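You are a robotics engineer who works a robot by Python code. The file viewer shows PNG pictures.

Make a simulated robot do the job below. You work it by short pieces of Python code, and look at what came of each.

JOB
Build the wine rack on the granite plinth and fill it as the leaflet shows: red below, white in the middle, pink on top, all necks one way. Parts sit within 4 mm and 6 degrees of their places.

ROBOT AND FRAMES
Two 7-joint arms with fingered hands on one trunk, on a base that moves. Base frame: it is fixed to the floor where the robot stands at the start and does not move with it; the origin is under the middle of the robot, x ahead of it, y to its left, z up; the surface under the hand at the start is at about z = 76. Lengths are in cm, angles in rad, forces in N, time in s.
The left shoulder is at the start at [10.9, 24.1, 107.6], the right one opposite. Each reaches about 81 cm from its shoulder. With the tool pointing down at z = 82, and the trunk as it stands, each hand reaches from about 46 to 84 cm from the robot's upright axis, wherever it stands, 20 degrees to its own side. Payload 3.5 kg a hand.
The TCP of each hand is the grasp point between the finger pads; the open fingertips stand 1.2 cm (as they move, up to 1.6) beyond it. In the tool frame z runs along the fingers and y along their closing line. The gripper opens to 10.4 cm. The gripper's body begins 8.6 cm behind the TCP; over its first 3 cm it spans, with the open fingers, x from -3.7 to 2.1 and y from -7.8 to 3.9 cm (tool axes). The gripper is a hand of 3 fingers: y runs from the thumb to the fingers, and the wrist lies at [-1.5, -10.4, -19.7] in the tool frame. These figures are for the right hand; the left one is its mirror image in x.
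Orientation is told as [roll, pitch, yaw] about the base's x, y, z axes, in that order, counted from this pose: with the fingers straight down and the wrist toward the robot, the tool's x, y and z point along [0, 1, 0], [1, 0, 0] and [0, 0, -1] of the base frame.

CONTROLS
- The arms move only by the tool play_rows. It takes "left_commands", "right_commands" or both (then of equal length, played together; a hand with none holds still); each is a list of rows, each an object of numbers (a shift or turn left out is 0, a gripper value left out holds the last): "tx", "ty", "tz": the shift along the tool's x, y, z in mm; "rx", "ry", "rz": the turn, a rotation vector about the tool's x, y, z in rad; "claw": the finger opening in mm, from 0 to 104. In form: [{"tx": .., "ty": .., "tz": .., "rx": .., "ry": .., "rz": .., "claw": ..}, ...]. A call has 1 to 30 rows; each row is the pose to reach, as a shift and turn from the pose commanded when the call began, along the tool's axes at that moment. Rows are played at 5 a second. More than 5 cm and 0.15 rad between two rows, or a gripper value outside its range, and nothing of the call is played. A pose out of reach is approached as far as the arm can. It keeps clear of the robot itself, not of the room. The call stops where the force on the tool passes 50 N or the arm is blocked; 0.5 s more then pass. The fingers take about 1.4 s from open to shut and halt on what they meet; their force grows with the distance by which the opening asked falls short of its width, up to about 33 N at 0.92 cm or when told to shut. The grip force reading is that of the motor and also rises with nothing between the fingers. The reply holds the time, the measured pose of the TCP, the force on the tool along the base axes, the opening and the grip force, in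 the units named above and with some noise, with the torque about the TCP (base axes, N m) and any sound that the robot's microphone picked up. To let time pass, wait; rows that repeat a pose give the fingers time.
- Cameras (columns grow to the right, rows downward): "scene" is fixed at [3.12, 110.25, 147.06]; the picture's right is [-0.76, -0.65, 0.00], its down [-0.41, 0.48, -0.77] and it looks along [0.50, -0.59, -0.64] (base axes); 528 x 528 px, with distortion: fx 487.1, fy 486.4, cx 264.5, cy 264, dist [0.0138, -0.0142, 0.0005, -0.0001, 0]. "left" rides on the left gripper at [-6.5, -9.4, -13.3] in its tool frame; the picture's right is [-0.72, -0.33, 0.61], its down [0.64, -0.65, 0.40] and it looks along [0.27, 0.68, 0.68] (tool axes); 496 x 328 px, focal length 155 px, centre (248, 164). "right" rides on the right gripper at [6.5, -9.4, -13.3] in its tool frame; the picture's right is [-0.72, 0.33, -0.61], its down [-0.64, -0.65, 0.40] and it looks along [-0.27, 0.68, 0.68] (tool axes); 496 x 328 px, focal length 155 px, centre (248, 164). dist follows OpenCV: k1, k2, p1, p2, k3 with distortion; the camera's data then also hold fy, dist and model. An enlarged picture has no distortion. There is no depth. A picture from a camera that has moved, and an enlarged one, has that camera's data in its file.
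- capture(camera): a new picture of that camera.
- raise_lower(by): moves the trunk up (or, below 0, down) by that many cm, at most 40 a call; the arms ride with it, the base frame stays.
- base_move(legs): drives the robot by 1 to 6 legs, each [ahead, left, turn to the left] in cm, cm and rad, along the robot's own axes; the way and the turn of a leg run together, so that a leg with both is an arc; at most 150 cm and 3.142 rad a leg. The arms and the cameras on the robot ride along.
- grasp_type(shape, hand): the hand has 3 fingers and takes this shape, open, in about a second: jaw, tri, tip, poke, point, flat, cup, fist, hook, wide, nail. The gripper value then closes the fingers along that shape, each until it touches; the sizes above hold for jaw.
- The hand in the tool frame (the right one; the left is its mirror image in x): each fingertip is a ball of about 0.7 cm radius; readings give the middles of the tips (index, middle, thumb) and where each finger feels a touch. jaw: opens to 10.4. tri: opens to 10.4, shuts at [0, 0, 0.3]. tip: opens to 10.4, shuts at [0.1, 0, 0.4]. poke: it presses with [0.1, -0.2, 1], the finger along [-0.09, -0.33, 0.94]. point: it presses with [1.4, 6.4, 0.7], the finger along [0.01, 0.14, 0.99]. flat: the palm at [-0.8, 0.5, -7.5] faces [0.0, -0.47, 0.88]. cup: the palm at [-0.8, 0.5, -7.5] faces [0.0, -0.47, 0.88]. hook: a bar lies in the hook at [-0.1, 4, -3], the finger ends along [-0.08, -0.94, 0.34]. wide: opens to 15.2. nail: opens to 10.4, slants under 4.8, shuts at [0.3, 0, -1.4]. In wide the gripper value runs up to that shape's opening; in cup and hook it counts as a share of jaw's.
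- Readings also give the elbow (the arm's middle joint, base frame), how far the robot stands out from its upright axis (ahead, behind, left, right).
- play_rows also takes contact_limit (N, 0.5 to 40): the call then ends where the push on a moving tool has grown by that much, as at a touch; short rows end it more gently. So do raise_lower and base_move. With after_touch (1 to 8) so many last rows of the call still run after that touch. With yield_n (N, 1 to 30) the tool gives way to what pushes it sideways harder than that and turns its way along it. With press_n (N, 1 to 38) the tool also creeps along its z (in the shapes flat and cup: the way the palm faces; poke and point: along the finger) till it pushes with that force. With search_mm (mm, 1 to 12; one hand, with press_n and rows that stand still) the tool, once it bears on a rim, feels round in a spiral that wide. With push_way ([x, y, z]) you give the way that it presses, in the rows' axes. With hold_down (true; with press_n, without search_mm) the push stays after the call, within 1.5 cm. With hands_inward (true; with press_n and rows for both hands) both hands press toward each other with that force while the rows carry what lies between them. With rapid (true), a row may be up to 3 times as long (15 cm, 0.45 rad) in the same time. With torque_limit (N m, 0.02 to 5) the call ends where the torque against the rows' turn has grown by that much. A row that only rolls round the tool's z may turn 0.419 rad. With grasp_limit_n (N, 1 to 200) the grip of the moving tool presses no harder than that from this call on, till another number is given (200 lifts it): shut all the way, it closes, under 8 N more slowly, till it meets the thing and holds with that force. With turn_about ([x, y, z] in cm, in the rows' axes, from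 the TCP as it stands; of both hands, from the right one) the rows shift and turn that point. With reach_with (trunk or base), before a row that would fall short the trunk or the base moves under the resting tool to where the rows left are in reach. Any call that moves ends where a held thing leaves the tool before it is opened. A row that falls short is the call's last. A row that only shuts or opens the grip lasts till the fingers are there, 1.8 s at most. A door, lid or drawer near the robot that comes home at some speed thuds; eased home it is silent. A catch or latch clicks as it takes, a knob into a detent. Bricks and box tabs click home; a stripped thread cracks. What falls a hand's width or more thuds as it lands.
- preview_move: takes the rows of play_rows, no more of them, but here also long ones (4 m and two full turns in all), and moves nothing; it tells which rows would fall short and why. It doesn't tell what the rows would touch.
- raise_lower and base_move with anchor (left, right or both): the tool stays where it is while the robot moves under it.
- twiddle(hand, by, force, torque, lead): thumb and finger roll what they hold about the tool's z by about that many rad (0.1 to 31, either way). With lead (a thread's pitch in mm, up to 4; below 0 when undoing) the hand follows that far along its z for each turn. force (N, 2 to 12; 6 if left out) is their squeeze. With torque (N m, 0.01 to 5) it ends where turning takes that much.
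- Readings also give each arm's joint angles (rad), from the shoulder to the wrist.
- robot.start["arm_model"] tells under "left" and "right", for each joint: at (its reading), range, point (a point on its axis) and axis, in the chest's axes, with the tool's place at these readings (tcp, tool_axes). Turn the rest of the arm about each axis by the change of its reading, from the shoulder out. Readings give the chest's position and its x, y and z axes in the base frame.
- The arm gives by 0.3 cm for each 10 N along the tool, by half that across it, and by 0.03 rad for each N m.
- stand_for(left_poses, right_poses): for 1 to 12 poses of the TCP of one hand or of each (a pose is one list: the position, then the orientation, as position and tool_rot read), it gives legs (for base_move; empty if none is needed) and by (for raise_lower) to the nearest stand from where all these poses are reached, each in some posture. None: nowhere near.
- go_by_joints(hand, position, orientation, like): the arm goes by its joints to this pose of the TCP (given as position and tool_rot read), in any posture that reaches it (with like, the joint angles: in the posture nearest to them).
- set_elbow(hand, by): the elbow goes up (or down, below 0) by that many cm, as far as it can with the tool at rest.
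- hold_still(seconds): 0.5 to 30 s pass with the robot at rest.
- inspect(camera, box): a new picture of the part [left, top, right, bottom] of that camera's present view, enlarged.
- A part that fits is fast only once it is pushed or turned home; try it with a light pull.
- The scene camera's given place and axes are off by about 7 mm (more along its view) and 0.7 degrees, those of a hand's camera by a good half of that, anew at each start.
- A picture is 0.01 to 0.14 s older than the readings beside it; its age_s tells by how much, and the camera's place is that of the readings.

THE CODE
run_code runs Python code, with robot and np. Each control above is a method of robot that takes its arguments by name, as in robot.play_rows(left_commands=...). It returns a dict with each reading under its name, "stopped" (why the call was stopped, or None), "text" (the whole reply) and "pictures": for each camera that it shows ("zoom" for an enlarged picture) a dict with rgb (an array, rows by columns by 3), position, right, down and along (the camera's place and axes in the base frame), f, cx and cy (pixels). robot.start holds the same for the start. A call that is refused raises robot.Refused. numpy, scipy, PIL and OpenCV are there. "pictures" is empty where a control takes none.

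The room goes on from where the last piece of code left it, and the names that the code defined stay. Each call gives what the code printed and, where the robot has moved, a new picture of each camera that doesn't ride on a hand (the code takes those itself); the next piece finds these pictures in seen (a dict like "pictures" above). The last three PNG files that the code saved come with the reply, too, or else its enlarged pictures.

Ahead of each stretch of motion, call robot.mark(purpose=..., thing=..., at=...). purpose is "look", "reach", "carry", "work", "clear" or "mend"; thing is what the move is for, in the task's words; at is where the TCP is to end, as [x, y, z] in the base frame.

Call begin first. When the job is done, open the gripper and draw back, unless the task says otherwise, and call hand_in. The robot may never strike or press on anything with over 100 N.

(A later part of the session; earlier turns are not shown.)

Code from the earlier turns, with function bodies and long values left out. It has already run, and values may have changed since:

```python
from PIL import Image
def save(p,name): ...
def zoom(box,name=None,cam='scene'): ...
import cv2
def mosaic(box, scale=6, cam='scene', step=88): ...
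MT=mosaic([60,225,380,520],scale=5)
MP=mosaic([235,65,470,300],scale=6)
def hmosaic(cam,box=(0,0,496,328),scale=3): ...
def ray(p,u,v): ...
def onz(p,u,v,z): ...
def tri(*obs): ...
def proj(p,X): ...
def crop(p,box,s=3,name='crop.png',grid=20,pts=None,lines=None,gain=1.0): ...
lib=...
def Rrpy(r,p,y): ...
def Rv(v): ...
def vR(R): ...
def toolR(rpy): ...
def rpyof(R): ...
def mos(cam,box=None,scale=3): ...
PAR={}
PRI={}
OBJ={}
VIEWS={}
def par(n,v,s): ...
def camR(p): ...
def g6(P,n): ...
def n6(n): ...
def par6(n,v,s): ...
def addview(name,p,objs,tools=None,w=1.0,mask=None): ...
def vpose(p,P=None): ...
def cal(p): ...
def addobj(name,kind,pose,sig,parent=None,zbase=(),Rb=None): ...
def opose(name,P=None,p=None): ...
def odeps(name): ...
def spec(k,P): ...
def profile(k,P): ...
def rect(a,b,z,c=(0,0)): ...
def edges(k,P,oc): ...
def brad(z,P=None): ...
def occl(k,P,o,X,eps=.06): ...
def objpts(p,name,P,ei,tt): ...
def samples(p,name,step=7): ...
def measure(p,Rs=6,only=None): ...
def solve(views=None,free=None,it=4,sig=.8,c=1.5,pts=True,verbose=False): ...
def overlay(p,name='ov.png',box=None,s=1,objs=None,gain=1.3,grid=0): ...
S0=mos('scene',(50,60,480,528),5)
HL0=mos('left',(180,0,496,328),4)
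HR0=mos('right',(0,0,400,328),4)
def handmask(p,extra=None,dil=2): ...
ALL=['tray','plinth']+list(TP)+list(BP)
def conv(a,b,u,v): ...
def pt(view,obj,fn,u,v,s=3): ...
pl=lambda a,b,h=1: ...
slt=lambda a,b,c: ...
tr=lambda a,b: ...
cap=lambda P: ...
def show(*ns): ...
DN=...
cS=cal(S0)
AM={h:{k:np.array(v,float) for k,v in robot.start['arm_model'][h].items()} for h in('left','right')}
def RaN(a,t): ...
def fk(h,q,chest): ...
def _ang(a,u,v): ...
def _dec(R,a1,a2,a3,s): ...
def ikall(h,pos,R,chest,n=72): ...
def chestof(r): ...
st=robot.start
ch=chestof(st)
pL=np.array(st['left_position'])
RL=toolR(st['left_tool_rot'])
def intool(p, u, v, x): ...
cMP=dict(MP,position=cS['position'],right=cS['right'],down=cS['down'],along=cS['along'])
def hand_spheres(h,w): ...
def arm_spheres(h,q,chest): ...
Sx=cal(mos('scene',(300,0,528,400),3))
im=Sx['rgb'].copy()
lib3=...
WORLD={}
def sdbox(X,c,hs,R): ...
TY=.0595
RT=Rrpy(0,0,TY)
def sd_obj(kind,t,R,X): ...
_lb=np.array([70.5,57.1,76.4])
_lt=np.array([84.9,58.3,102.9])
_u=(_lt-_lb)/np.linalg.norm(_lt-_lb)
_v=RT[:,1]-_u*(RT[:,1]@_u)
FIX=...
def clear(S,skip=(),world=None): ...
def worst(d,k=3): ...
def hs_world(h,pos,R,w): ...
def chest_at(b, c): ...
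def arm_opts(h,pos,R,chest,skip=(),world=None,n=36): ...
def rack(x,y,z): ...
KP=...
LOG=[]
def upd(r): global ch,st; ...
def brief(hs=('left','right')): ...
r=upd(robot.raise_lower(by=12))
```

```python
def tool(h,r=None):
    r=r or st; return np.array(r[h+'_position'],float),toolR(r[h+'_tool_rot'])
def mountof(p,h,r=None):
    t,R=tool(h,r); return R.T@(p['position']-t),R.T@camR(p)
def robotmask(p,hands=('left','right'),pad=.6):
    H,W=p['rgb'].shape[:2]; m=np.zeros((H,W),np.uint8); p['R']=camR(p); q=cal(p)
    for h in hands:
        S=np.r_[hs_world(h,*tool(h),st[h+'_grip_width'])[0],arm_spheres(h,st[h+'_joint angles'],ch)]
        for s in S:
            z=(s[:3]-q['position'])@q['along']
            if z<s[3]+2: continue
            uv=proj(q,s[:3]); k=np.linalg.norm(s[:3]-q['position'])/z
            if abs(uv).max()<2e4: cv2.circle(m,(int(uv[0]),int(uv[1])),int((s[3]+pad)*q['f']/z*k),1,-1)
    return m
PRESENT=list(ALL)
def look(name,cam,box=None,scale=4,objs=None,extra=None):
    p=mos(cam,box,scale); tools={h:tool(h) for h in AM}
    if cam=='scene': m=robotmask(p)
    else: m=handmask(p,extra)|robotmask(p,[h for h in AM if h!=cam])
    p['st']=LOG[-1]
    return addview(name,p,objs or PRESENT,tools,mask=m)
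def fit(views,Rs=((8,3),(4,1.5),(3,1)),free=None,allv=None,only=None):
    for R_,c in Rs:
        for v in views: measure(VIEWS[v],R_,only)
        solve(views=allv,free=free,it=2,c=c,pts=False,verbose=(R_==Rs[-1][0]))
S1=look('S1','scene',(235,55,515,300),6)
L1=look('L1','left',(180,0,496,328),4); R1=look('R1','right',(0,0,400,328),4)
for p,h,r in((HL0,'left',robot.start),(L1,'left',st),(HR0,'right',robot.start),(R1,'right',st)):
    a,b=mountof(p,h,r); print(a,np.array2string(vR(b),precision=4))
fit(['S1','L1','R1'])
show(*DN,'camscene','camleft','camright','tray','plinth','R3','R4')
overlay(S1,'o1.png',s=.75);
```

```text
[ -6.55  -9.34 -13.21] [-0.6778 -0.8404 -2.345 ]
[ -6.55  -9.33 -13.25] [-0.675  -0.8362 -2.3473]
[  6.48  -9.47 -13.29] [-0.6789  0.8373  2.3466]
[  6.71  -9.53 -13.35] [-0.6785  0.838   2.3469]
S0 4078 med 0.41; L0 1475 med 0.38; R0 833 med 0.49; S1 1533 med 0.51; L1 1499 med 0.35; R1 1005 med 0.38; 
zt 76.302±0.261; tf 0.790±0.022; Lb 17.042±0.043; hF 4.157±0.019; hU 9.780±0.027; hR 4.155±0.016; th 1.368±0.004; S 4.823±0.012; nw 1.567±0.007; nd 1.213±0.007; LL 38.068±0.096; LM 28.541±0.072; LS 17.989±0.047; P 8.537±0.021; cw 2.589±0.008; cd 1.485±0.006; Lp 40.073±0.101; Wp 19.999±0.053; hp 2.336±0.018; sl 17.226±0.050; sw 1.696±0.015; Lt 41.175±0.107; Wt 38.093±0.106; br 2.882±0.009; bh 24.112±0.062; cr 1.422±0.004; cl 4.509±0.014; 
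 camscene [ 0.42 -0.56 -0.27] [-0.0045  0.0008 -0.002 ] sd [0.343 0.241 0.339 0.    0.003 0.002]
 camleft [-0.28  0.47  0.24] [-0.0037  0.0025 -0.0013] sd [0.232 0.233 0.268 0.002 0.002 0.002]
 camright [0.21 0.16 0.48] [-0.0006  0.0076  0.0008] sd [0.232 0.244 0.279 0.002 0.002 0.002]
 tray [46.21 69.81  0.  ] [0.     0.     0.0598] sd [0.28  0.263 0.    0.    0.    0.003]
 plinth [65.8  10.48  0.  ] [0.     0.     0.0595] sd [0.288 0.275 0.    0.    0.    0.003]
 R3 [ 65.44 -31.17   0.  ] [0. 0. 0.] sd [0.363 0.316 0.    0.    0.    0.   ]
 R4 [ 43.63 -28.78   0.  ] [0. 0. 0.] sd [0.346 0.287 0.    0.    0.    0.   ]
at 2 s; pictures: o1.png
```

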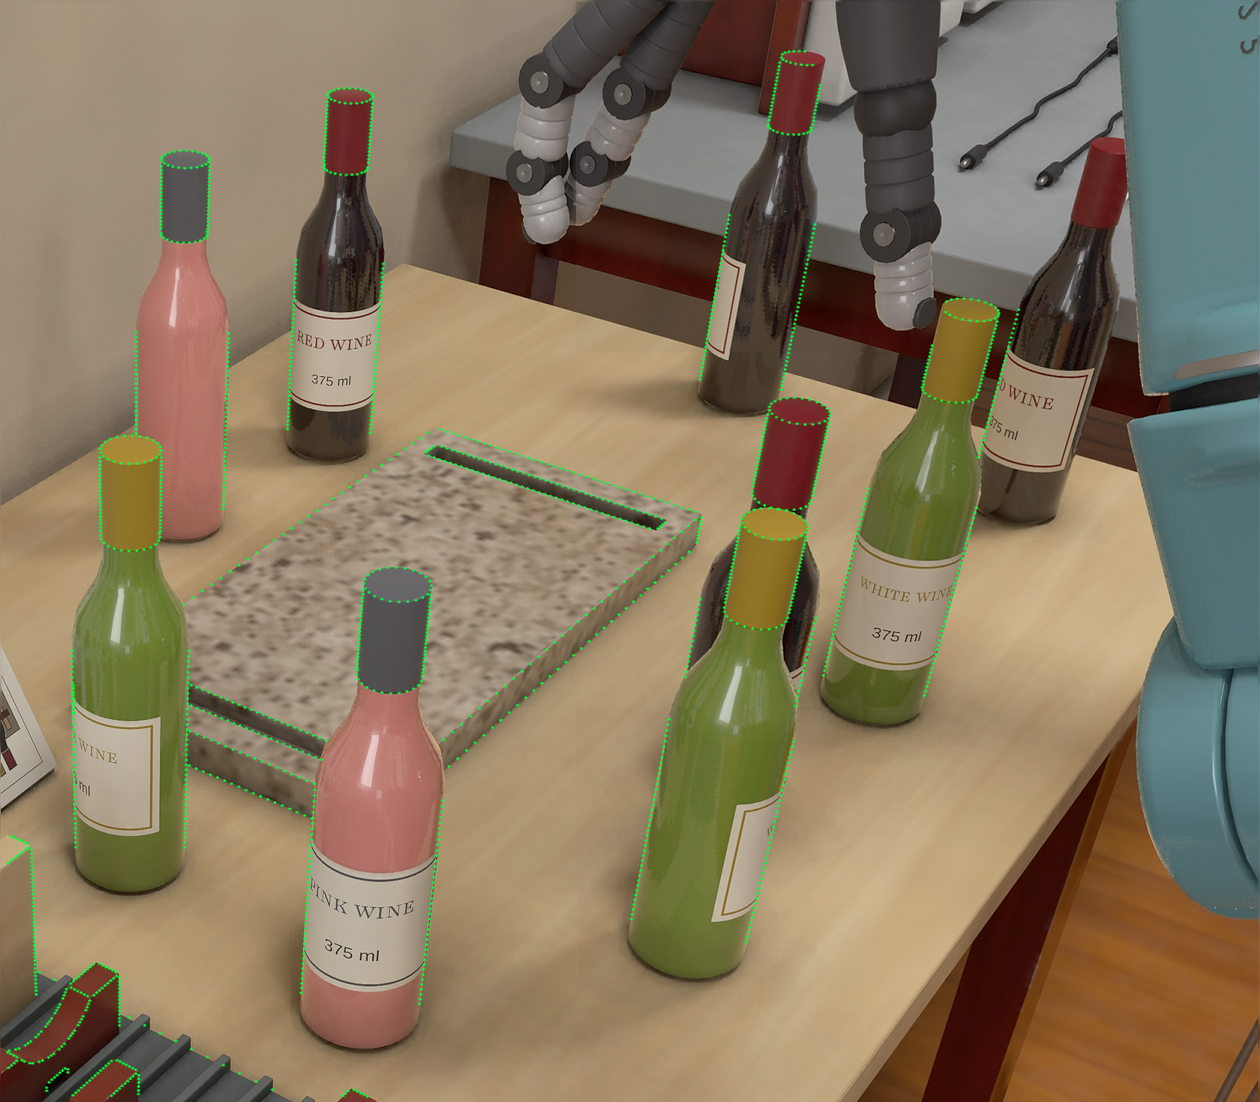

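```python
show('vL0','vL1','vR0','vR1')
Sb=cal(mos('scene',(400,180,528,528),3)); crop(Sb,(0,0,384,1044),1,'o1.png',grid=50,gain=1.4)
for n in PRESENT: WORLD[n]=(OBJ[n]['kind'],*opose(n))
CH=(4.89,120.03,.133)
def scan(h,p,R,bxs,bys,hds,c=CH,skip=(),world=None):
    for bx in bxs:
      for by in bys:
        for hd in hds:
            Q,E,mg,cl=arm_opts(h,p,R,chest_at((bx,by,hd),c),skip,world,n=36)
            ok=mg>.05
            if ok.any(): 
                i=np.argmax(mg); print('  ',(bx,by,hd),'n',ok.sum(),'clear %.1f..%.1f'%(cl[ok].min(),cl[ok].max()),'elbz %.0f..%.0f'%(E[ok,2].min(),E[ok,2].max()),'best',np.round(Q[i],1),'mg %.2f cl %.1f'%(mg[i],cl[i]))
print('left foot, left hand yaw+90'); scan('left',rack(0,17.13,80.2),toolR([0,0,TY+np.pi/2]),[12],[-5,5,15],[-.3,0,.3])
print('left foot, right hand'); scan('right',rack(0,17.13,80.2),toolR([0,0,TY+np.pi/2]),[12],[10,25,40],[0,.3,.6])
print('right foot, right hand'); scan('right',rack(0,-17.13,80.2),toolR([0,0,TY+np.pi/2]),[12],[-5,5,15],[0,.3])
print('right foot, left hand'); scan('left',rack(0,-17.13,80.2),toolR([0,0,TY-np.pi/2]),[12],[-15,0,15],[-.6,-.3,0])
print('pick F2 right'); scan('right',opose('F2')[0]+[0,0,3],toolR([0,0,TY]),[-20,-12],[55,69],[0])
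print('pick F1 left'); scan('left',opose('F1')[0]+[0,0,3],toolR([0,0,TY]),[-20,-12],[55,69],[0])
```

```text
vL0 [ 0.01  0.03 -0.  ] [-0.0017  0.0002 -0.0002] sd [0.025 0.024 0.024 0.001 0.001 0.001]
 vL1 [-0.02 -0.02  0.  ] [ 0.0016 -0.0001  0.0002] sd [0.025 0.024 0.024 0.001 0.001 0.001]
 vR0 [-0.02  0.01 -0.04] [ 0.0002 -0.001   0.0003] sd [0.025 0.024 0.024 0.001 0.001 0.001]
 vR1 [ 0.02 -0.01  0.04] [-0.0002  0.0012 -0.0003] sd [0.025 0.024 0.024 0.001 0.001 0.001]
left foot, left hand yaw+90
   (12, -5, -0.3) n 12 clear -5.6..12.8 elbz 92..119 best [ 1.4  1.1 -1.8  1.7  1.  -1.7  2.7] mg 0.33 cl 8.2
   (12, -5, 0) n 14 clear -6.6..11.4 elbz 95..118 best [ 1.5  0.6 -2.   1.3  1.1 -1.6  2.6] mg 0.43 cl 9.3
   (12, -5, 0.3) n 16 clear -4.3..6.6 elbz 102..115 best [ 1.4  0.  -1.7  0.7  0.9 -1.6  2.2] mg 0.41 cl 3.4
   (12, 5, -0.3) n 7 clear -6.2..9.8 elbz 93..119 best [ 1.3  0.8 -1.6  1.6  1.  -1.8  2.8] mg 0.18 cl 4.9
   (12, 5, 0) n 9 clear -3.8..11.9 elbz 96..119 best [ 1.5  0.3 -2.   1.2  1.2 -1.7  2.7] mg 0.34 cl 7.6
   (12, 5, 0.3) n 11 clear -0.5..5.9 elbz 106..112 best [ 1.3 -0.3 -1.5  0.5  0.7 -1.7  2.2] mg 0.14 cl 2.5
   (12, 15, -0.3) n 1 clear 4.0..4.0 elbz 110..110 best [ 1.3  0.6 -1.7  1.5  1.1 -1.9  2.9] mg 0.09 cl 4.0
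   (12, 15, 0) n 7 clear 1.3..11.1 elbz 107..117 best [ 1.5  0.  -2.   1.   1.3 -1.7  2.7] mg 0.31 cl 6.8
left foot, right hand
   (12, 10, 0.3) n 16 clear -3.0..12.0 elbz 99..116 best [ 1.3  0.2 -1.5  1.   1.7 -0.8 -0.7] mg 0.60 cl 7.0
   (12, 10, 0.6) n 16 clear -4.9..12.3 elbz 94..118 best [ 1.2  0.7 -1.5  1.5  1.5 -0.7 -0.4] mg 1.05 cl 9.7
   (12, 25, 0) n 14 clear -2.4..9.4 elbz 100..114 best [ 1.3  0.1 -1.5  0.9  1.8 -0.9 -1.1] mg 0.54 cl 3.2
   (12, 25, 0.3) n 16 clear -5.0..12.9 elbz 94..118 best [ 1.2  0.7 -1.5  1.4  1.7 -0.8 -0.8] mg 1.07 cl 5.9
   (12, 25, 0.6) n 17 clear -5.7..12.7 elbz 91..120 best [ 1.2  1.2 -1.6  1.7  1.7 -0.6 -0.7] mg 0.76 cl 10.3
   (12, 40, 0) n 17 clear -4.7..10.3 elbz 97..116 best [ 1.2  0.5 -1.4  1.1  1.9 -1.  -1.2] mg 0.91 cl 2.5
   (12, 40, 0.3) n 17 clear -5.8..13.7 elbz 93..120 best [ 1.   1.  -1.2  1.5  1.8 -0.9 -1.1] mg 0.98 cl 3.4
   (12, 40, 0.6) n 15 clear -6.4..13.1 elbz 91..118 best [ 0.2  1.5 -0.7  1.8  2.1 -0.6 -1.3] mg 0.75 cl 11.6
right foot, right hand
   (12, -5, 0) n 15 clear -4.3..4.3 elbz 101..114 best [ 1.4  0.2 -1.6  0.9  2.  -0.9 -1.2] mg 0.59 cl 3.3
   (12, -5, 0.3) n 18 clear -6.6..9.2 elbz 95..120 best [ 1.2  0.7 -1.4  1.4  1.7 -0.9 -0.9] mg 1.12 cl 0.7
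   (12, 5, 0) n 18 clear -3.2..8.7 elbz 99..117 best [ 1.3  0.4 -1.6  1.   2.  -1.  -1.3] mg 0.83 cl 3.2
   (12, 5, 0.3) n 18 clear -6.2..10.5 elbz 94..120 best [ 1.   0.9 -1.2  1.4  1.8 -1.  -1.1] mg 1.04 cl 2.6
   (12, 15, 0) n 27 clear -0.6..9.8 elbz 100..116 best [ 1.3  0.6 -1.4  0.9  2.  -1.2 -1.5] mg 0.83 cl 3.8
   (12, 15, 0.3) n 20 clear -2.0..11.0 elbz 95..120 best [ 0.9  1.1 -1.1  1.4  2.  -1.  -1.4] mg 0.88 cl 3.5
right foot, left hand
   (12, -15, -0.6) n 18 clear -5.5..12.3 elbz 91..122 best [ 0.   0.9  0.   1.8  1.4 -1.1 -0.9] mg 0.76 cl -0.9
   (12, -15, -0.3) n 19 clear -6.4..13.6 elbz 93..121 best [ 1.   0.9 -1.2  1.5  1.7 -0.9 -0.9] mg 1.02 cl 3.8
   (12, -15, 0) n 16 clear -5.2..9.4 elbz 98..115 best [ 1.4  0.4 -1.7  1.1  2.  -0.9 -1.1] mg 0.81 cl 4.5
   (12, 0, -0.6) n 19 clear -6.1..13.8 elbz 92..121 best [ 0.5  0.7 -0.5  1.7  1.1 -1.1 -0.6] mg 0.84 cl 3.0
   (12, 0, -0.3) n 16 clear -5.3..12.5 elbz 95..118 best [ 1.3  0.5 -1.6  1.3  1.7 -0.7 -0.6] mg 0.95 cl 7.9
   (12, 0, 0) n 13 clear -3.4..7.6 elbz 103..113 best [ 1.3 -0.  -1.5  0.7  1.8 -0.9 -1. ] mg 0.37 cl 3.7
   (12, 15, -0.6) n 17 clear -5.9..11.5 elbz 95..118 best [ 1.3  0.6 -1.6  1.3  1.4 -0.6 -0.2] mg 0.99 cl 7.2
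   (12, 15, -0.3) n 15 clear -1.3..10.4 elbz 103..114 best [ 1.3  0.  -1.5  0.7  1.7 -0.8 -0.7] mg 0.41 cl 7.1
pick F2 right
   (-20, 55, 0) n 16 clear 16.4..19.6 elbz 93..121 best [ 1.1  0.1 -1.5  1.5  0.4 -1.4  1.4] mg 0.53 cl 16.9
   (-20, 69, 0) n 16 clear 16.6..19.6 elbz 91..122 best [ 1.4  0.5 -1.8  1.8  0.5 -1.1  1.6] mg 0.70 cl 18.0
   (-12, 55, 0) n 16 clear 9.6..19.0 elbz 91..122 best [ 1.3  0.1 -1.9  1.8  0.5 -1.5  1.8] mg 0.53 cl 9.6
   (-12, 69, 0) n 16 clear 13.4..18.9 elbz 90..121 best [ 1.5  0.5 -2.1  2.1  0.4 -1.3  1.9] mg 0.42 cl 13.9
pick F1 left
   (-20, 55, 0) n 16 clear 16.7..19.6 elbz 90..121 best [ 0.2  0.3 -0.2  1.9  0.1 -1.4  0.3] mg 0.57 cl 16.7
   (-20, 69, 0) n 16 clear 16.1..19.1 elbz 91..120 best [ 1.3  0.5 -1.8  1.8  0.4 -1.3  1.7] mg 0.67 cl 17.3
   (-12, 55, 0) n 15 clear 16.6..18.7 elbz 90..118 best [-0.  -0.   0.   2.2 -0.  -1.4  0. ] mg 0.29 cl 16.6
   (-12, 69, 0) n 16 clear 15.5..18.7 elbz 89..121 best [ 0.1  0.  -0.5  2.1 -0.3 -1.5  0.5] mg 0.41 cl 16.0
at 2 s; pictures: o1.png
```

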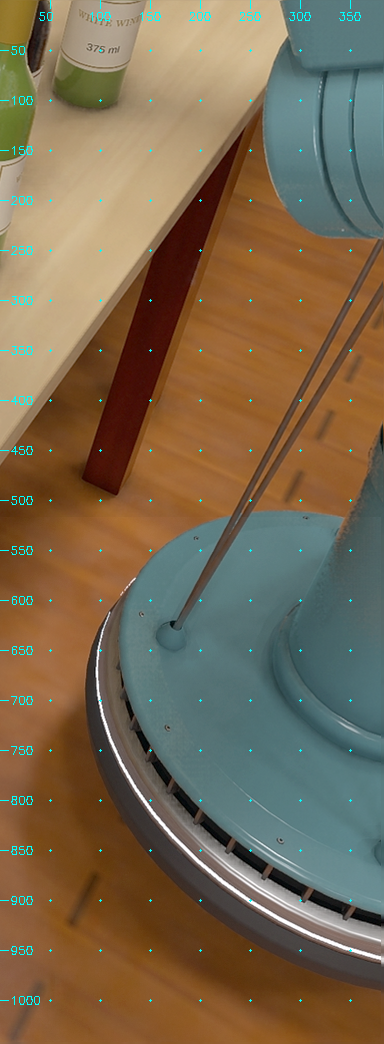

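```python
for v in VIEWS.values():
    if v['cam']!='scene':
        for i in range(6): PRI['v'+v['name']+'.%d'%i]=(0,.06 if i<3 else .002)
lib=lib.replace("[.03]*3+[.0008]*3","[.06]*3+[.002]*3")
def addview(name,p,objs,tools=None,w=1.0,mask=None):
    p['R']=camR(p); p['objs']=list(objs); p['tools']=tools or {}; p['w']=w; p['name']=name; p['mask']=mask
    p['blur']=cv2.GaussianBlur(p['rgb'],(0,0),0.9); p['meas']={}
    if p['cam']!='scene': par6('v'+name,[0]*6,[.06]*3+[.002]*3)
    VIEWS[name]=p; return p
for q in [(290,620),(340,500),(380,430)]:
    o,d=ray(Sb,*q); t=-(o[:2]@d[:2])/(d[:2]@d[:2]); X=o+t*d; print('column',X,np.hypot(*X[:2]))
print('left table edge',onz(cS,*conv(MT,S0,0,1062),76),onz(cS,*conv(MT,S0,455,1474),76))
q0=np.array(st['right_joint angles'])
for tgt,pit in [((46,-12,110),0),((48,-12,112),-.5),((52,-10,116),-.8),((55,-5,120),-.9)]:
    Q,E,mg=ikall('right',tgt,toolR([0,pit,0]),ch,36); ok=(Q[:,5]<0)&(Q[:,1]<1.6)&(mg>.2)
    for q,e in list(zip(Q[ok],E[ok]))[::2]:
        P_=np.array([fk('right',q0+(q-q0)*t,ch)[0] for t in np.linspace(0,1,21)]); a,b=P_[0],P_[-1]
        tt=np.clip((P_-a)@(b-a)/((b-a)@(b-a)),0,1); dv=np.linalg.norm(P_-a-tt[:,None]*(b-a),axis=1)
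        print(tgt,np.round(q,1),e,'dev %.0f'%dv.max(),'minz %.0f'%P_[:,2].min(),P_[dv.argmax()])
```

```text
column [ 7.4   0.31 29.88] 7.410515260703057
column [ 8.14  0.39 46.99] 8.146366628462612
column [ 7.79  0.35 56.28] 7.7929881739306035
left table edge [55.46 99.05 76.  ] [34.31 97.73 76.  ]
(46, -12, 110) [ 2.6  0.5 -2.2  2.2  1.5 -1.   1.6] [ 24.77 -36.94 140.57] dev 18 minz 110 [ 32.02  17.47 122.54]
(46, -12, 110) [ 2.3  0.7 -1.9  2.2  1.4 -1.3  1.6] [ 28.37 -40.26 133.72] dev 20 minz 110 [ 33.05  18.52 128.47]
(46, -12, 110) [ 1.9  0.7 -1.5  2.2  1.2 -1.6  1.5] [ 31.33 -40.91 125.87] dev 24 minz 110 [ 35.99  18.09 136.74]
(55, -5, 120) [ 2.6  0.1 -2.3  2.2  0.6 -1.4  2.4] [ 26.15 -25.87 143.07] dev 21 minz 116 [ 32.32  21.59 118.6 ]
(55, -5, 120) [ 2.4  0.3 -2.1  2.2  0.5 -1.6  2.1] [ 30.37 -30.83 137.67] dev 21 minz 117 [ 33.89  22.41 124.62]
(55, -5, 120) [ 2.1  0.4 -1.8  2.2  0.3 -1.7  1.8] [ 33.54 -33.77 130.41] dev 23 minz 117 [ 34.09  22.15 129.58]
(55, -5, 120) [ 1.8  0.4 -1.5  2.2  0.1 -1.8  1.5] [ 35.29 -34.35 122.16] dev 25 minz 117 [ 33.57  21.56 133.79]
(55, -5, 120) [ 1.5  0.4 -1.2  2.2 -0.1 -1.8  1.2] [ 35.39 -32.48 113.91] dev 27 minz 118 [ 34.35  19.58 139.51]
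(55, -5, 120) [ 1.2  0.2 -0.9  2.2 -0.3 -1.7  0.9] [ 33.85 -28.41 106.66] dev 30 minz 117 [ 32.2   18.88 142.09]
(55, -5, 120) [ 1.   0.  -0.7  2.2 -0.4 -1.6  0.6] [ 30.84 -22.61 101.29] dev 33 minz 117 [ 29.17  18.64 143.94]
at 2 s; pictures: none, as the robot has not moved
```

```python
robot.mark(purpose='reach',thing='the two feet of the rack',at=[30.3,58.9,80])
like=[2.45,0.6,-2.05,2.2,1.45,-1.15,1.6]
try:
    upd(robot.go_by_joints(hand='right',position=[46,-13,110],orientation=[0,0,.06],like=like)); brief(['right'])
except robot.Refused as e: print('refused',e)
q0=np.array(st['left_joint angles'])
Q,E,mg=ikall('left',[46,13,110],toolR([0,0,.06]),ch,72); ok=(Q[:,5]<0)&(Q[:,1]<1.6)&(mg>.1)
for q,e in list(zip(Q[ok],E[ok]))[::2]:
    F_=[fk('left',q0+(q-q0)*t,ch) for t in np.linspace(0,1,21)]; P_=np.array([f[0] for f in F_]); a,b=P_[0],P_[-1]
    tt=np.clip((P_-a)@(b-a)/((b-a)@(b-a)),0,1); dv=np.linalg.norm(P_-a-tt[:,None]*(b-a),axis=1)
    print(np.round(q,2),e,'dev %.0f'%dv.max(),'minz %.0f'%P_[:,2].min(),P_[dv.argmax()],min(f[2][3][2] for f in F_))
```

```text
t 6.4 stopped None base [0.04, -0.17, -0.002] chest [4.65, -0.02, 120.27] pitch 0.130
right [45.99, -12.95, 110.01] [-0.001, -0.002, 0.059] F [0.2, -0.3, -1.0] M [0.01, -0.01, -0.01] w 10.39 0.1 q [ 2.41  0.68 -2.    2.19  1.37 -1.19  1.49] elb [26.31, -41.0, 135.28]
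[ 1.63  0.63 -1.12  2.18  1.07 -1.89  1.39] [ 32.56  39.7  119.3 ] dev 6 minz 110 [ 40.97  35.87 112.26] 110.31267856702199
[ 1.8   0.68 -1.32  2.18  1.16 -1.75  1.46] [ 31.63  40.84 123.27] dev 5 minz 110 [ 41.65  34.29 113.33] 111.47094399108043
[ 1.99  0.7  -1.54  2.18  1.24 -1.6   1.52] [ 30.43  41.31 127.3 ] dev 4 minz 110 [ 41.34  34.76 114.64] 112.23929666341489
[ 2.19  0.69 -1.75  2.18  1.31 -1.45  1.57] [ 29.01  41.07 131.27] dev 4 minz 110 [ 42.05  32.86 115.46] 112.65079967838747
[ 2.37  0.65 -1.96  2.18  1.37 -1.29  1.6 ] [ 27.4   40.14 135.08] dev 5 minz 110 [ 44.42  12.63 114.66] 112.80645548281632
[ 2.53  0.58 -2.14  2.18  1.43 -1.14  1.63] [ 25.66  38.55 138.59] dev 7 minz 110 [ 43.22   8.09 114.04] 112.721011964517
[ 2.67  0.49 -2.3   2.18  1.49 -0.98  1.65] [ 23.84  36.34 141.7 ] dev 10 minz 110 [ 41.7    4.81 113.79] 112.51413333486217
[ 2.79  0.38 -2.44  2.18  1.56 -0.82  1.66] [ 21.99  33.58 144.32] dev 14 minz 109 [ 39.78   1.94 114.82] 112.21417497313094
at 6 s; pictures: scene
```

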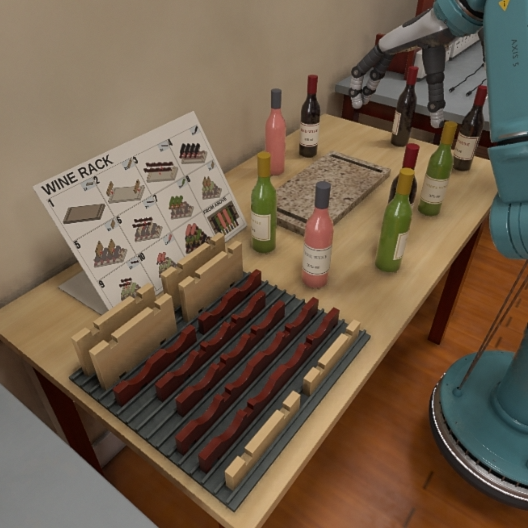

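```python
upd(robot.go_by_joints(hand='left',position=[46,11,110],orientation=[0,0,.06],like=[2.35,0.62,-1.95,2.18,1.35,-1.28,1.6])); brief()
L2=look('L2','left',(180,0,496,328),4); R2=look('R2','right',(0,0,330,328),4)
fit(['L2','R2'])
show('zt','camscene','camleft','camright','tray','plinth','vL2','vR2')
Image.fromarray(np.concatenate([overlay(L2,None,s=.6),overlay(R2,None,s=.6)],1)).save('o1.png')
```

```text
t 11.1 stopped None base [0.04, -0.17, -0.002] chest [4.74, -0.06, 120.19] pitch 0.131
left [46.09, 11.09, 110.05] [-0.004, 0.001, 0.057] F [0.8, 0.0, -0.1] M [-0.03, -0.02, 0.0] w 10.39 0.0 q [ 2.3   0.6  -1.87  2.15  1.36 -1.35  1.63] elb [29.1, 38.84, 134.32]
right [46.02, -12.97, 110.19] [-0.002, -0.003, 0.061] F [-0.8, 0.2, 0.3] M [0.02, 0.01, 0.0] w 10.39 0.1 q [ 2.42  0.68 -2.01  2.19  1.38 -1.18  1.48] elb [26.48, -40.71, 135.4]
S0 4078 med 0.42; L0 1475 med 0.37; R0 833 med 0.51; S1 1533 med 0.53; L1 1499 med 0.34; R1 1005 med 0.37; L2 954 med 0.37; R2 704 med 0.30; 
zt 76.368±0.248; 
 camscene [ 0.72 -0.5  -0.24] [-0.0045 -0.002  -0.0042] sd [0.275 0.229 0.309 0.    0.001 0.001]
 camleft [-0.25  0.52  0.26] [-0.0053  0.001  -0.0036] sd [0.229 0.231 0.269 0.001 0.001 0.002]
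 camright [0.15 0.05 0.46] [ 0.0012  0.0058 -0.0012] sd [0.227 0.229 0.275 0.002 0.001 0.002]
 tray [46.04 69.86  0.  ] [0.     0.     0.0634] sd [0.256 0.238 0.    0.    0.    0.002]
 plinth [65.82 10.71  0.  ] [0.     0.     0.0631] sd [0.253 0.23  0.    0.    0.    0.002]
 vL2 [0.03 0.02 0.01] [0.0006 0.0002 0.0001] sd [0.049 0.05  0.046 0.001 0.001 0.001]
 vR2 [ 0.07  0.01 -0.07] [-0.0004 -0.0006  0.0006] sd [0.042 0.042 0.04  0.001 0.001 0.001]
at 11 s; pictures: scene, o1.png
```

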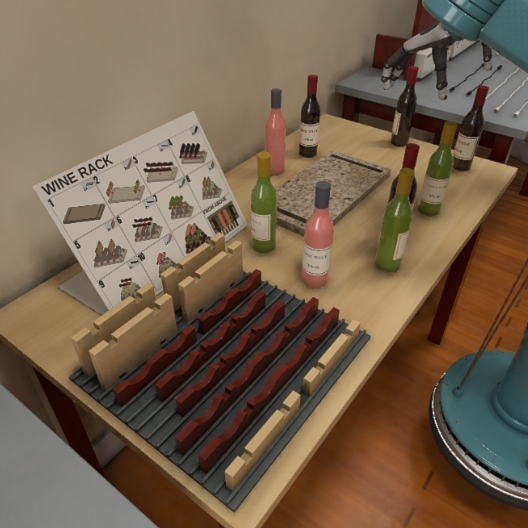

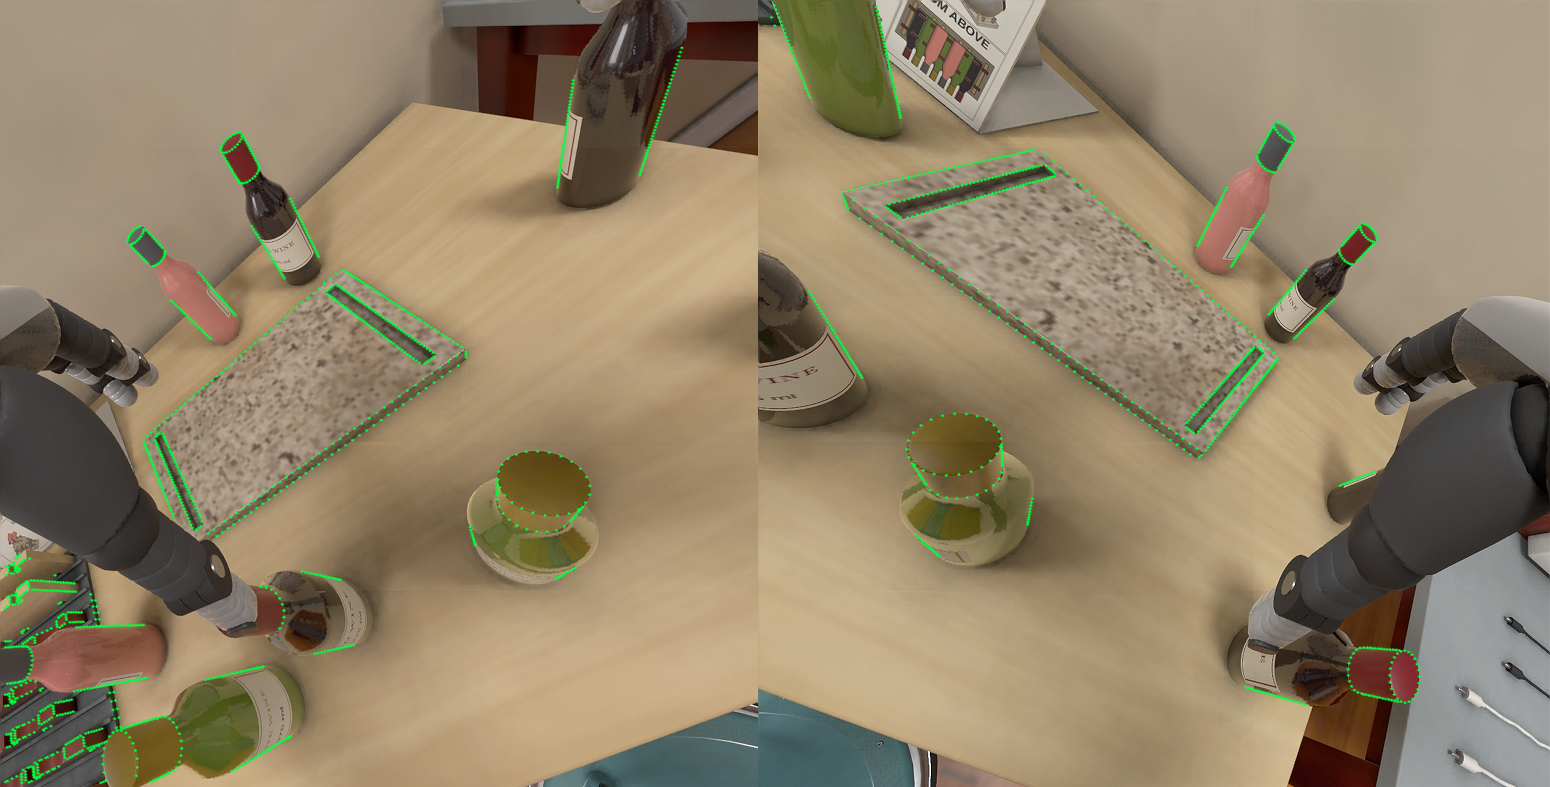

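```python
def drive(x,y,hd,**kw):
    b=st['robot x, y, heading']; d=Rrpy(0,0,b[2]).T@[x-b[0],y-b[1],0]; th=hd-b[2]
    # a leg with a turn is an arc: the chord is the way turned by half of the turn
    k=1 if abs(th)<1e-4 else (th/2)/np.sin(th/2); d=Rrpy(0,0,-th/2)@d*k
    return upd(robot.base_move(legs=[[float(d[0]),float(d[1]),float(th)]],**kw))
robot.mark(purpose='reach',thing='the two feet of the rack',at=[30.1,58.8,80])
r=drive(-10,68,0); print(r['text'][-400:]); brief()
```

```text
06, 5.88, 0.44], [-0.04, -5.88, 0.23]]
right_joint angles: [2.417, 0.677, -2.011, 2.189, 1.377, -1.182, 1.484]
right_elbow: [16.42, 27.72, 135.38]
trunk travel left (down, up): [-29.6, 45.8]
robot x, y, heading: [-10.06, 68.65, -0.0]
stands out: [53.7, 24.0, 45.4, 48.1]
chest position: [-5.28, 68.64, 120.27]
chest axes: [[0.9914, -0.0015, -0.1308], [0.0016, 1.0, 0.0005], [0.1308, -0.0007, 0.9914]]
t 15.0 stopped None base [-10.06, 68.65, -0.0] chest [-5.28, 68.64, 120.27] pitch 0.131
left [36.09, 79.53, 109.88] [0.004, -0.002, 0.054] F [-1.1, 0.3, 0.0] M [0.04, 0.02, 0.0] w 10.39 0.0 q [ 2.3   0.6  -1.87  2.15  1.35 -1.36  1.63] elb [19.12, 107.47, 134.08]
right [36.01, 55.49, 110.04] [-0.001, -0.004, 0.06] F [-0.5, 0.2, 0.2] M [0.03, 0.02, -0.03] w 10.39 0.0 q [ 2.42  0.68 -2.01  2.19  1.38 -1.18  1.48] elb [16.42, 27.72, 135.38]
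at 15 s; pictures: scene
```

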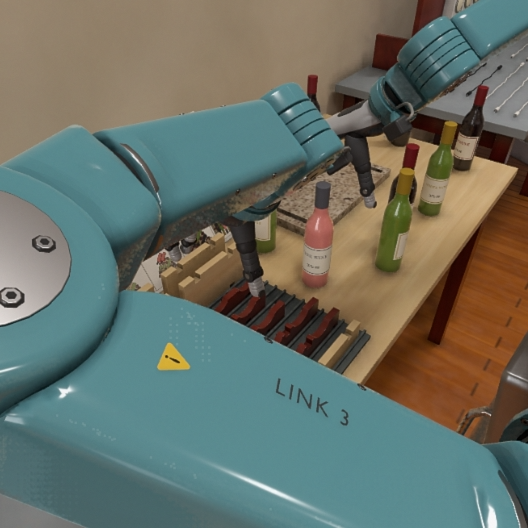

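```python
lib4=r'''
from scipy.spatial.transform import Slerp
HELD={}   # hand -> (object name, kind, t, R in the tool frame)
CLAW={'left':10.4,'right':10.4}
def dense(start,wps,vl=3.6,va=.12):
    """start and wps: (pos,R,claw[,round]) -> dense poses and their time in rows"""
    W=[start]+list(wps); n=len(W)
    Lg=[max(np.linalg.norm(np.asarray(W[i+1][0])-W[i][0]),1e-6,np.linalg.norm(vR(W[i][1].T@W[i+1][1]))*15) for i in range(n-1)]
    S=np.r_[0,np.cumsum(Lg)]
    def lin(s):
        i=min(np.searchsorted(S,s,'right')-1,n-2); t=(s-S[i])/Lg[i]
        return np.asarray(W[i][0],float)*(1-t)+np.asarray(W[i+1][0],float)*t,W[i][1]@Rv(vR(W[i][1].T@W[i+1][1])*t),W[i][2]*(1-t)+W[i+1][2]*t
    def mix(a,b,t): return a[0]*(1-t)+b[0]*t,a[1]@Rv(vR(a[1].T@b[1])*t),a[2]*(1-t)+b[2]*t
    out=[]
    for s in np.linspace(0,S[-1],240):
        q=None
        for i in range(1,n-1):
            r=min(W[i][3] if len(W[i])>3 else 5,Lg[i-1]*(.5 if i>1 else .95),Lg[i]*(.5 if i<n-2 else .95))
            if r>0 and abs(s-S[i])<r:
                t=(s-S[i]+r)/(2*r); a,b,c=lin(S[i]-r),lin(S[i]),lin(S[i]+r); q=mix(mix(a,b,t),mix(b,c,t),t)
        out.append(q or lin(s))
    dt=[max(np.linalg.norm(b[0]-a[0])/vl,np.linalg.norm(vR(a[1].T@b[1]))/va,abs(b[2]-a[2])/1.5,1e-7) for a,b in zip(out,out[1:])]
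    return out,np.r_[0,np.cumsum(dt)]
def sample(out,T,n,ramp=2.0):
    t=np.linspace(0,n,400); ra=min(ramp,n/2); v=np.minimum(1,np.minimum((t+.3)/ra,(n-t+.1)/ra)); s=np.r_[0,np.cumsum((v[1:]+v[:-1])/2)]; s=s/s[-1]*T[-1]
    res=[]
    for k in range(1,n+1):
        x=np.interp(np.interp(k,t,s),T,np.arange(len(T))); i=min(int(x),len(T)-2); f=x-i; a,b=out[i],out[i+1]
        res.append((a[0]*(1-f)+b[0]*f,a[1]@Rv(vR(a[1].T@b[1])*f),a[2]*(1-f)+b[2]*f))
    return res
def held_pts(h):
    n,k,t,R=HELD[h]
    if k=='B': X=np.array([[0,0,z,float(brad(min(max(z,1),24)))] for z in(2.3,4,7,10,13,16,19,22.8)])
    else:
        L,hh=spec(k,PAR)[:2]; X=np.array([[u,0,z,.7] for u in np.linspace(-L/2+.7,L/2-.7,13) for z in np.linspace(.7,hh-.7,2 if hh<5 else 4)])
    X[:,:3]=X[:,:3]@R.T+t; return X
def track(h,poses,chest=None,q0=None):
    q=np.array(st[h+'_joint angles']) if q0 is None else q0; qs=[]
    for p,R,_ in poses:
        Q,E,mg=ikall(h,p,R,chest or ch,72)
        if not len(Q): qs.append(None); continue
        i=np.argmin(((Q-q)**2).sum(1)+2*np.maximum(0,.3-mg)**2); q=Q[i]; qs.append((q,E[i],mg[i]))
    return qs
def check(h,poses,skip=(),chest=None,q0=None,say=True):
    res={'fingers':{},'hand':{},'held':{},'arm':{}}; qs=track(h,poses,chest,q0)
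    def put(k,d,i):
        for n,v in d.items():
            if v<res[k].get(n,(99,))[0]: res[k][n]=(float(v),i)
    for i,((p,R,w),q) in enumerate(zip(poses,qs)):
        if h in HELD: w=5.76 if HELD[h][1]=='B' else 1.4
        S,nf=hs_world(h,p,R,w); put('fingers',clear(S[:nf],skip),i); put('hand',clear(S[nf:]),i)
        if h in HELD: X=held_pts(h); X[:,:3]=X[:,:3]@R.T+p; put('held',clear(X,skip),i)
        if q: put('arm',clear(arm_spheres(h,q[0],chest or ch)),i)
    if say:
        print(h,len(poses),'rows |',' | '.join(k+' '+' '.join('%s %.1f@%d'%(n,*v) for n,v in sorted(d.items(),key=lambda x:x[1])[:3]) for k,d in res.items() if d))
        ok=[q for q in qs if q]; print('   unreachable',[i for i,q in enumerate(qs) if not q],'min margin %.2f'%min(q[2] for q in ok) if ok else '','end q',np.round(ok[-1][0],2) if ok else '','elbow',ok[-1][1] if ok else '')
    return res,qs
NOW={}
def now(h): return NOW[h] if h in NOW and NOW[h][2] is LOG[-1] else (*tool(h),None)
def plan(left=None,right=None,vl=3.6,va=.12,skip=(),n=None,tail=0,say=True,ramp=2.0):
    D={h:dense((*now(h)[:2],CLAW[h]),w,vl,va) for h,w in(('left',left),('right',right)) if w}
    n=n or max(1,int(np.ceil(max(d[1][-1] for d in D.values())+ramp*.8)))
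    PL={}
    for h,d in D.items():
        ps=sample(*d,n,ramp); ps+=[ps[-1]]*tail; PL[h]=ps
        if say: check(h,ps,skip)
    if say and len(PL)==2: print('   hands apart %.1f'%min(apart(a,b) for a,b in zip(PL['left'],PL['right'])))
    elif say:
        h=list(PL)[0]; o='left' if h=='right' else 'right'; b=(*tool(o),CLAW[o]); print('   hands apart %.1f'%min(apart(*((a,b) if h=='left' else (b,a))) for a in PL[h]))
    return PL
def apart(a,b):
    SS=[]
    for h,(p,R,w) in(('left',a),('right',b)):
        S=hs_world(h,p,R,w)[0]
        if h in HELD: X=held_pts(h); X[:,:3]=X[:,:3]@R.T+p; S=np.r_[S,X]
        SS.append(S)
    A,B=SS; return (np.linalg.norm(A[:,None,:3]-B[None,:,:3],axis=2)-A[:,None,3]-B[None,:,3]).min()
def rowsof(h,ps,ref=None):
    p0,R0_=ref or now(h)[:2]; out=[]
    for p,R,w in ps:
        t=R0_.T@(p-p0)*10; r=vR(R0_.T@R)
        out.append(dict(tx=float(t[0]),ty=float(t[1]),tz=float(t[2]),rx=float(r[0]),ry=float(r[1]),rz=float(r[2]),claw=float(np.clip(w*10,0,104))))
    return out
def preview(PL):
    r=robot.preview_move(**{h+'_commands':rowsof(h,ps[:30]) for h,ps in PL.items()}); print('   preview:',[l for l in r['text'].split('\n') if 'fingertips' not in l])
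def run(PL,**kw):
    n=len(list(PL.values())[0]); refs={h:now(h)[:2] for h in PL}; k=int(np.ceil(n/30)); cuts=np.linspace(0,n,k+1).round().astype(int)
    for a,b in zip(cuts,cuts[1:]):
        r=upd(robot.play_rows(**{h+'_commands':rowsof(h,ps[a:b],refs[h]) for h,ps in PL.items()},**kw))
        for h,ps in PL.items(): CLAW[h]=ps[b-1][2]; refs[h]=ps[b-1][:2]
        for k_ in r:
            if k_ not in robot.start and not k_.startswith(('left_','right_')): print('  ',k_,':',r[k_])
        if r['stopped']: print('STOPPED',r['stopped']); break
    return r
'''
open('lib4.py','w').write(lib4); exec(lib4)
L3=look('L3','left',(150,0,496,328),4); R3v=look('R3v','right',(0,0,346,328),4)
fit(['L3','R3v'],Rs=((14,5),(7,2.5),(3,1)))
show('zt','camscene','camleft','camright','tray','plinth','vL3','vR3v')
Image.fromarray(np.concatenate([overlay(L3,None,s=.55),overlay(R3v,None,s=.55)],1)).save('o1.png')
def sync():
    WORLD.clear()
    for n in PRESENT:
        if OBJ[n]['parent'] not in('left','right'): WORLD[n]=(OBJ[n]['kind'],*opose(n))
sync()
def grip_pose(n,depth):
    t,R=opose(n); return t+R@[0,0,spec(OBJ[n]['kind'],PAR)[1]-depth],toolR([0,0,PAR['tray.5']])
gl,Rg=grip_pose('F1',1.3); gr,_=grip_pose('F2',1.3); print(gl,gr)
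PL=plan(left=[(gl+[0,0,6],Rg,3.0)],right=[(gr+[0,0,6],Rg,3.0)]); preview(PL)
```

```text
S0 4078 med 0.43; L0 1475 med 0.38; R0 833 med 0.52; S1 1533 med 0.54; L1 1499 med 0.34; R1 1005 med 0.37; L2 954 med 0.36; R2 704 med 0.28; L3 2112 med 0.39; R3v 2193 med 0.40; 
zt 76.413±0.244; 
 camscene [ 0.82 -0.55 -0.04] [-0.0044 -0.0028 -0.005 ] sd [0.239 0.221 0.263 0.    0.001 0.001]
 camleft [-0.23  0.43  0.32] [-0.0059  0.001  -0.0044] sd [0.224 0.223 0.259 0.001 0.001 0.001]
 camright [ 0.15 -0.04  0.54] [ 0.002   0.0051 -0.0024] sd [0.221 0.222 0.266 0.001 0.001 0.001]
 tray [46.06 69.77  0.  ] [0.     0.     0.0647] sd [0.247 0.227 0.    0.    0.    0.001]
 plinth [65.86 10.74  0.  ] [0.     0.     0.0643] sd [0.249 0.229 0.    0.    0.    0.001]
 vL3 [-0.02 -0.05 -0.05] [ 0.0005  0.001  -0.0003] sd [0.04  0.042 0.038 0.001 0.001 0.001]
 vR3v [-0.03 -0.06 -0.03] [ 0.0007 -0.0006 -0.0007] sd [0.043 0.046 0.041 0.001 0.001 0.001]
[28.97 78.7  80.04] [30.26 58.73 80.04]
left 9 rows | fingers F1 3.9@8 L1 4.0@8 L2 7.1@8 | hand F1 11.6@8 L1 11.8@8 L2 13.4@8 | arm F1 21.5@8 L1 23.6@8 tray 24.3@8
   unreachable [] min margin 0.17 end q [ 1.72  0.44 -2.18  2.3   0.58 -1.45  2.18] elbow [ 25.09 103.33 118.93]
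right 9 rows | fingers F2 3.9@8 L1 4.0@8 L2 7.1@8 | hand F2 11.6@8 L1 11.8@8 L2 13.4@8 | arm W2 16.2@8 P2 19.8@8 F2 21.5@8
   unreachable [] min margin 0.18 end q [ 1.75  0.48 -2.21  2.27  0.54 -1.32  2.05] elbow [ 24.56  32.77 119.77]
   hands apart 2.6
   preview: ['every row is in reach']
at 15 s; pictures: scene, o1.png
```

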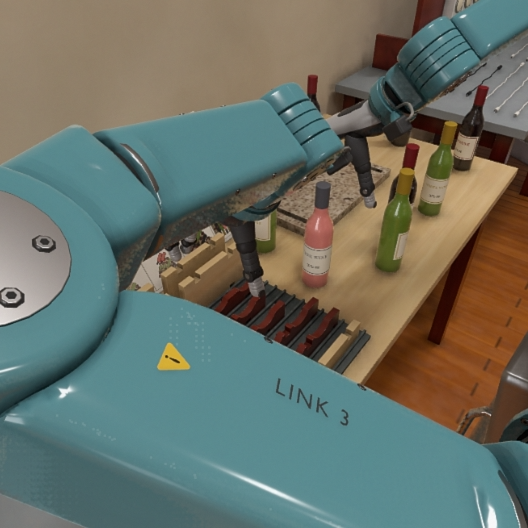

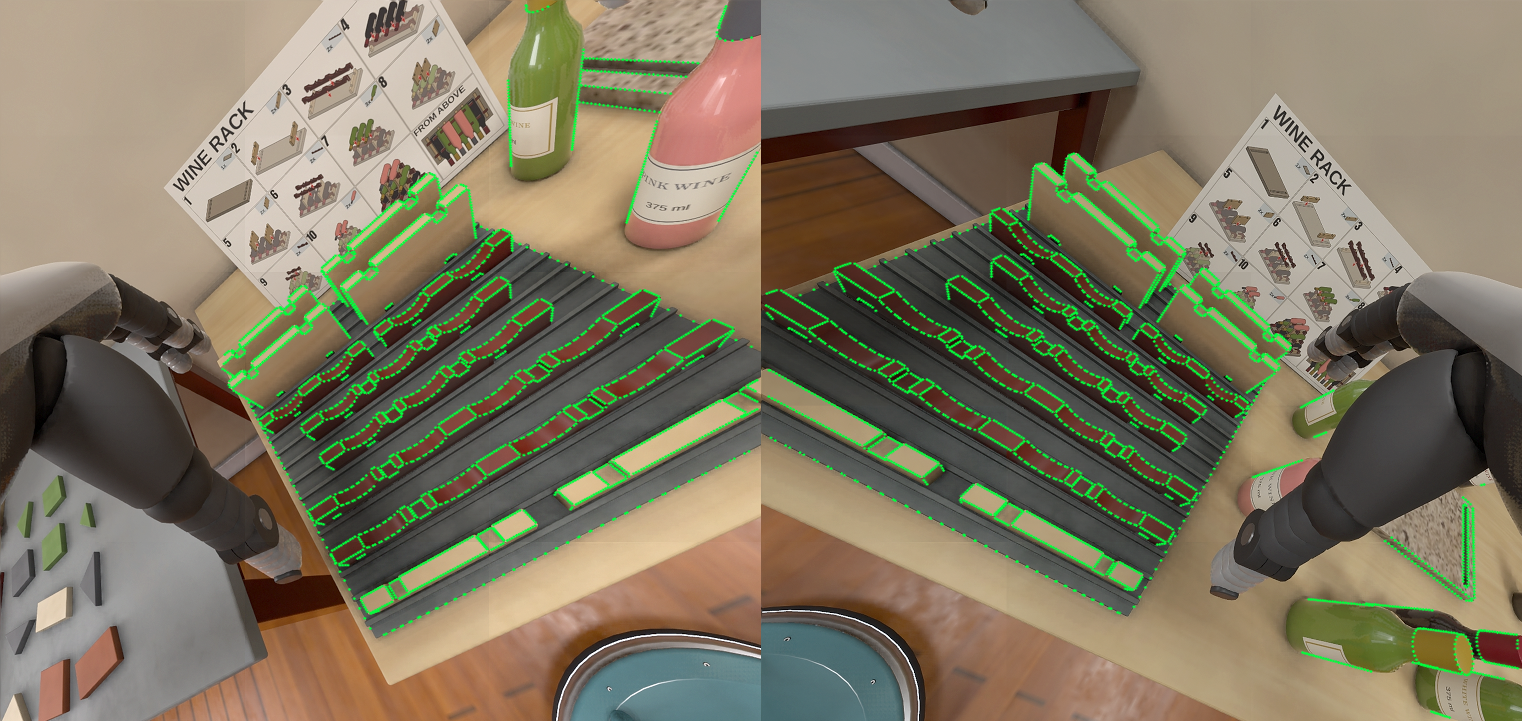

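```python
TY=PAR['tray.5']; RT=Rrpy(0,0,TY)
gl=gl+RT[:,1]*.5; gr=gr-RT[:,1]*.5
robot.mark(purpose='reach',thing='the two feet of the rack',at=gr.tolist())
PL=plan(left=[(gl+[0,0,4.5],Rg,3.0)],right=[(gr+[0,0,4.5],Rg,3.0)],say=False)
run(PL); brief(); print(st['left_fingertips'],st['right_fingertips'])
L4=look('L4','left',(150,40,496,328),4); R4v=look('R4v','right',(0,40,346,328),4)
Image.fromarray(np.concatenate([overlay(L4,None,s=.55),overlay(R4v,None,s=.55)],1)).save('o1.png')
```

```text
left joints allow a turn about the tool's z of : [1.222, -1.222]
   right joints allow a turn about the tool's z of : [1.396, -1.047]
t 17.2 stopped None base [-10.07, 68.69, -0.0] chest [-5.4, 68.7, 120.32] pitch 0.130
left [28.64, 79.4, 84.54] [0.002, -0.003, 0.063] F [-0.7, 1.9, 0.4] M [0.01, 0.02, -0.02] w 3.05 1.4 q [ 1.7   0.44 -2.23  2.28  0.52 -1.44  2.21] elb [25.15, 103.25, 118.1]
right [30.17, 58.42, 84.37] [-0.001, -0.004, 0.06] F [0.2, 0.1, 0.5] M [0.0, -0.02, 0.02] w 2.98 0.1 q [ 1.7   0.48 -2.22  2.24  0.48 -1.32  2.06] elb [24.47, 32.77, 118.34]
[[-0.58, 1.99, 0.46], [1.14, 2.38, 0.43], [-0.15, -2.0, 0.19]] [[0.62, 2.04, 0.38], [-1.07, 2.18, 0.31], [0.16, -1.92, 0.24]]
at 17 s; pictures: scene, o1.png
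```

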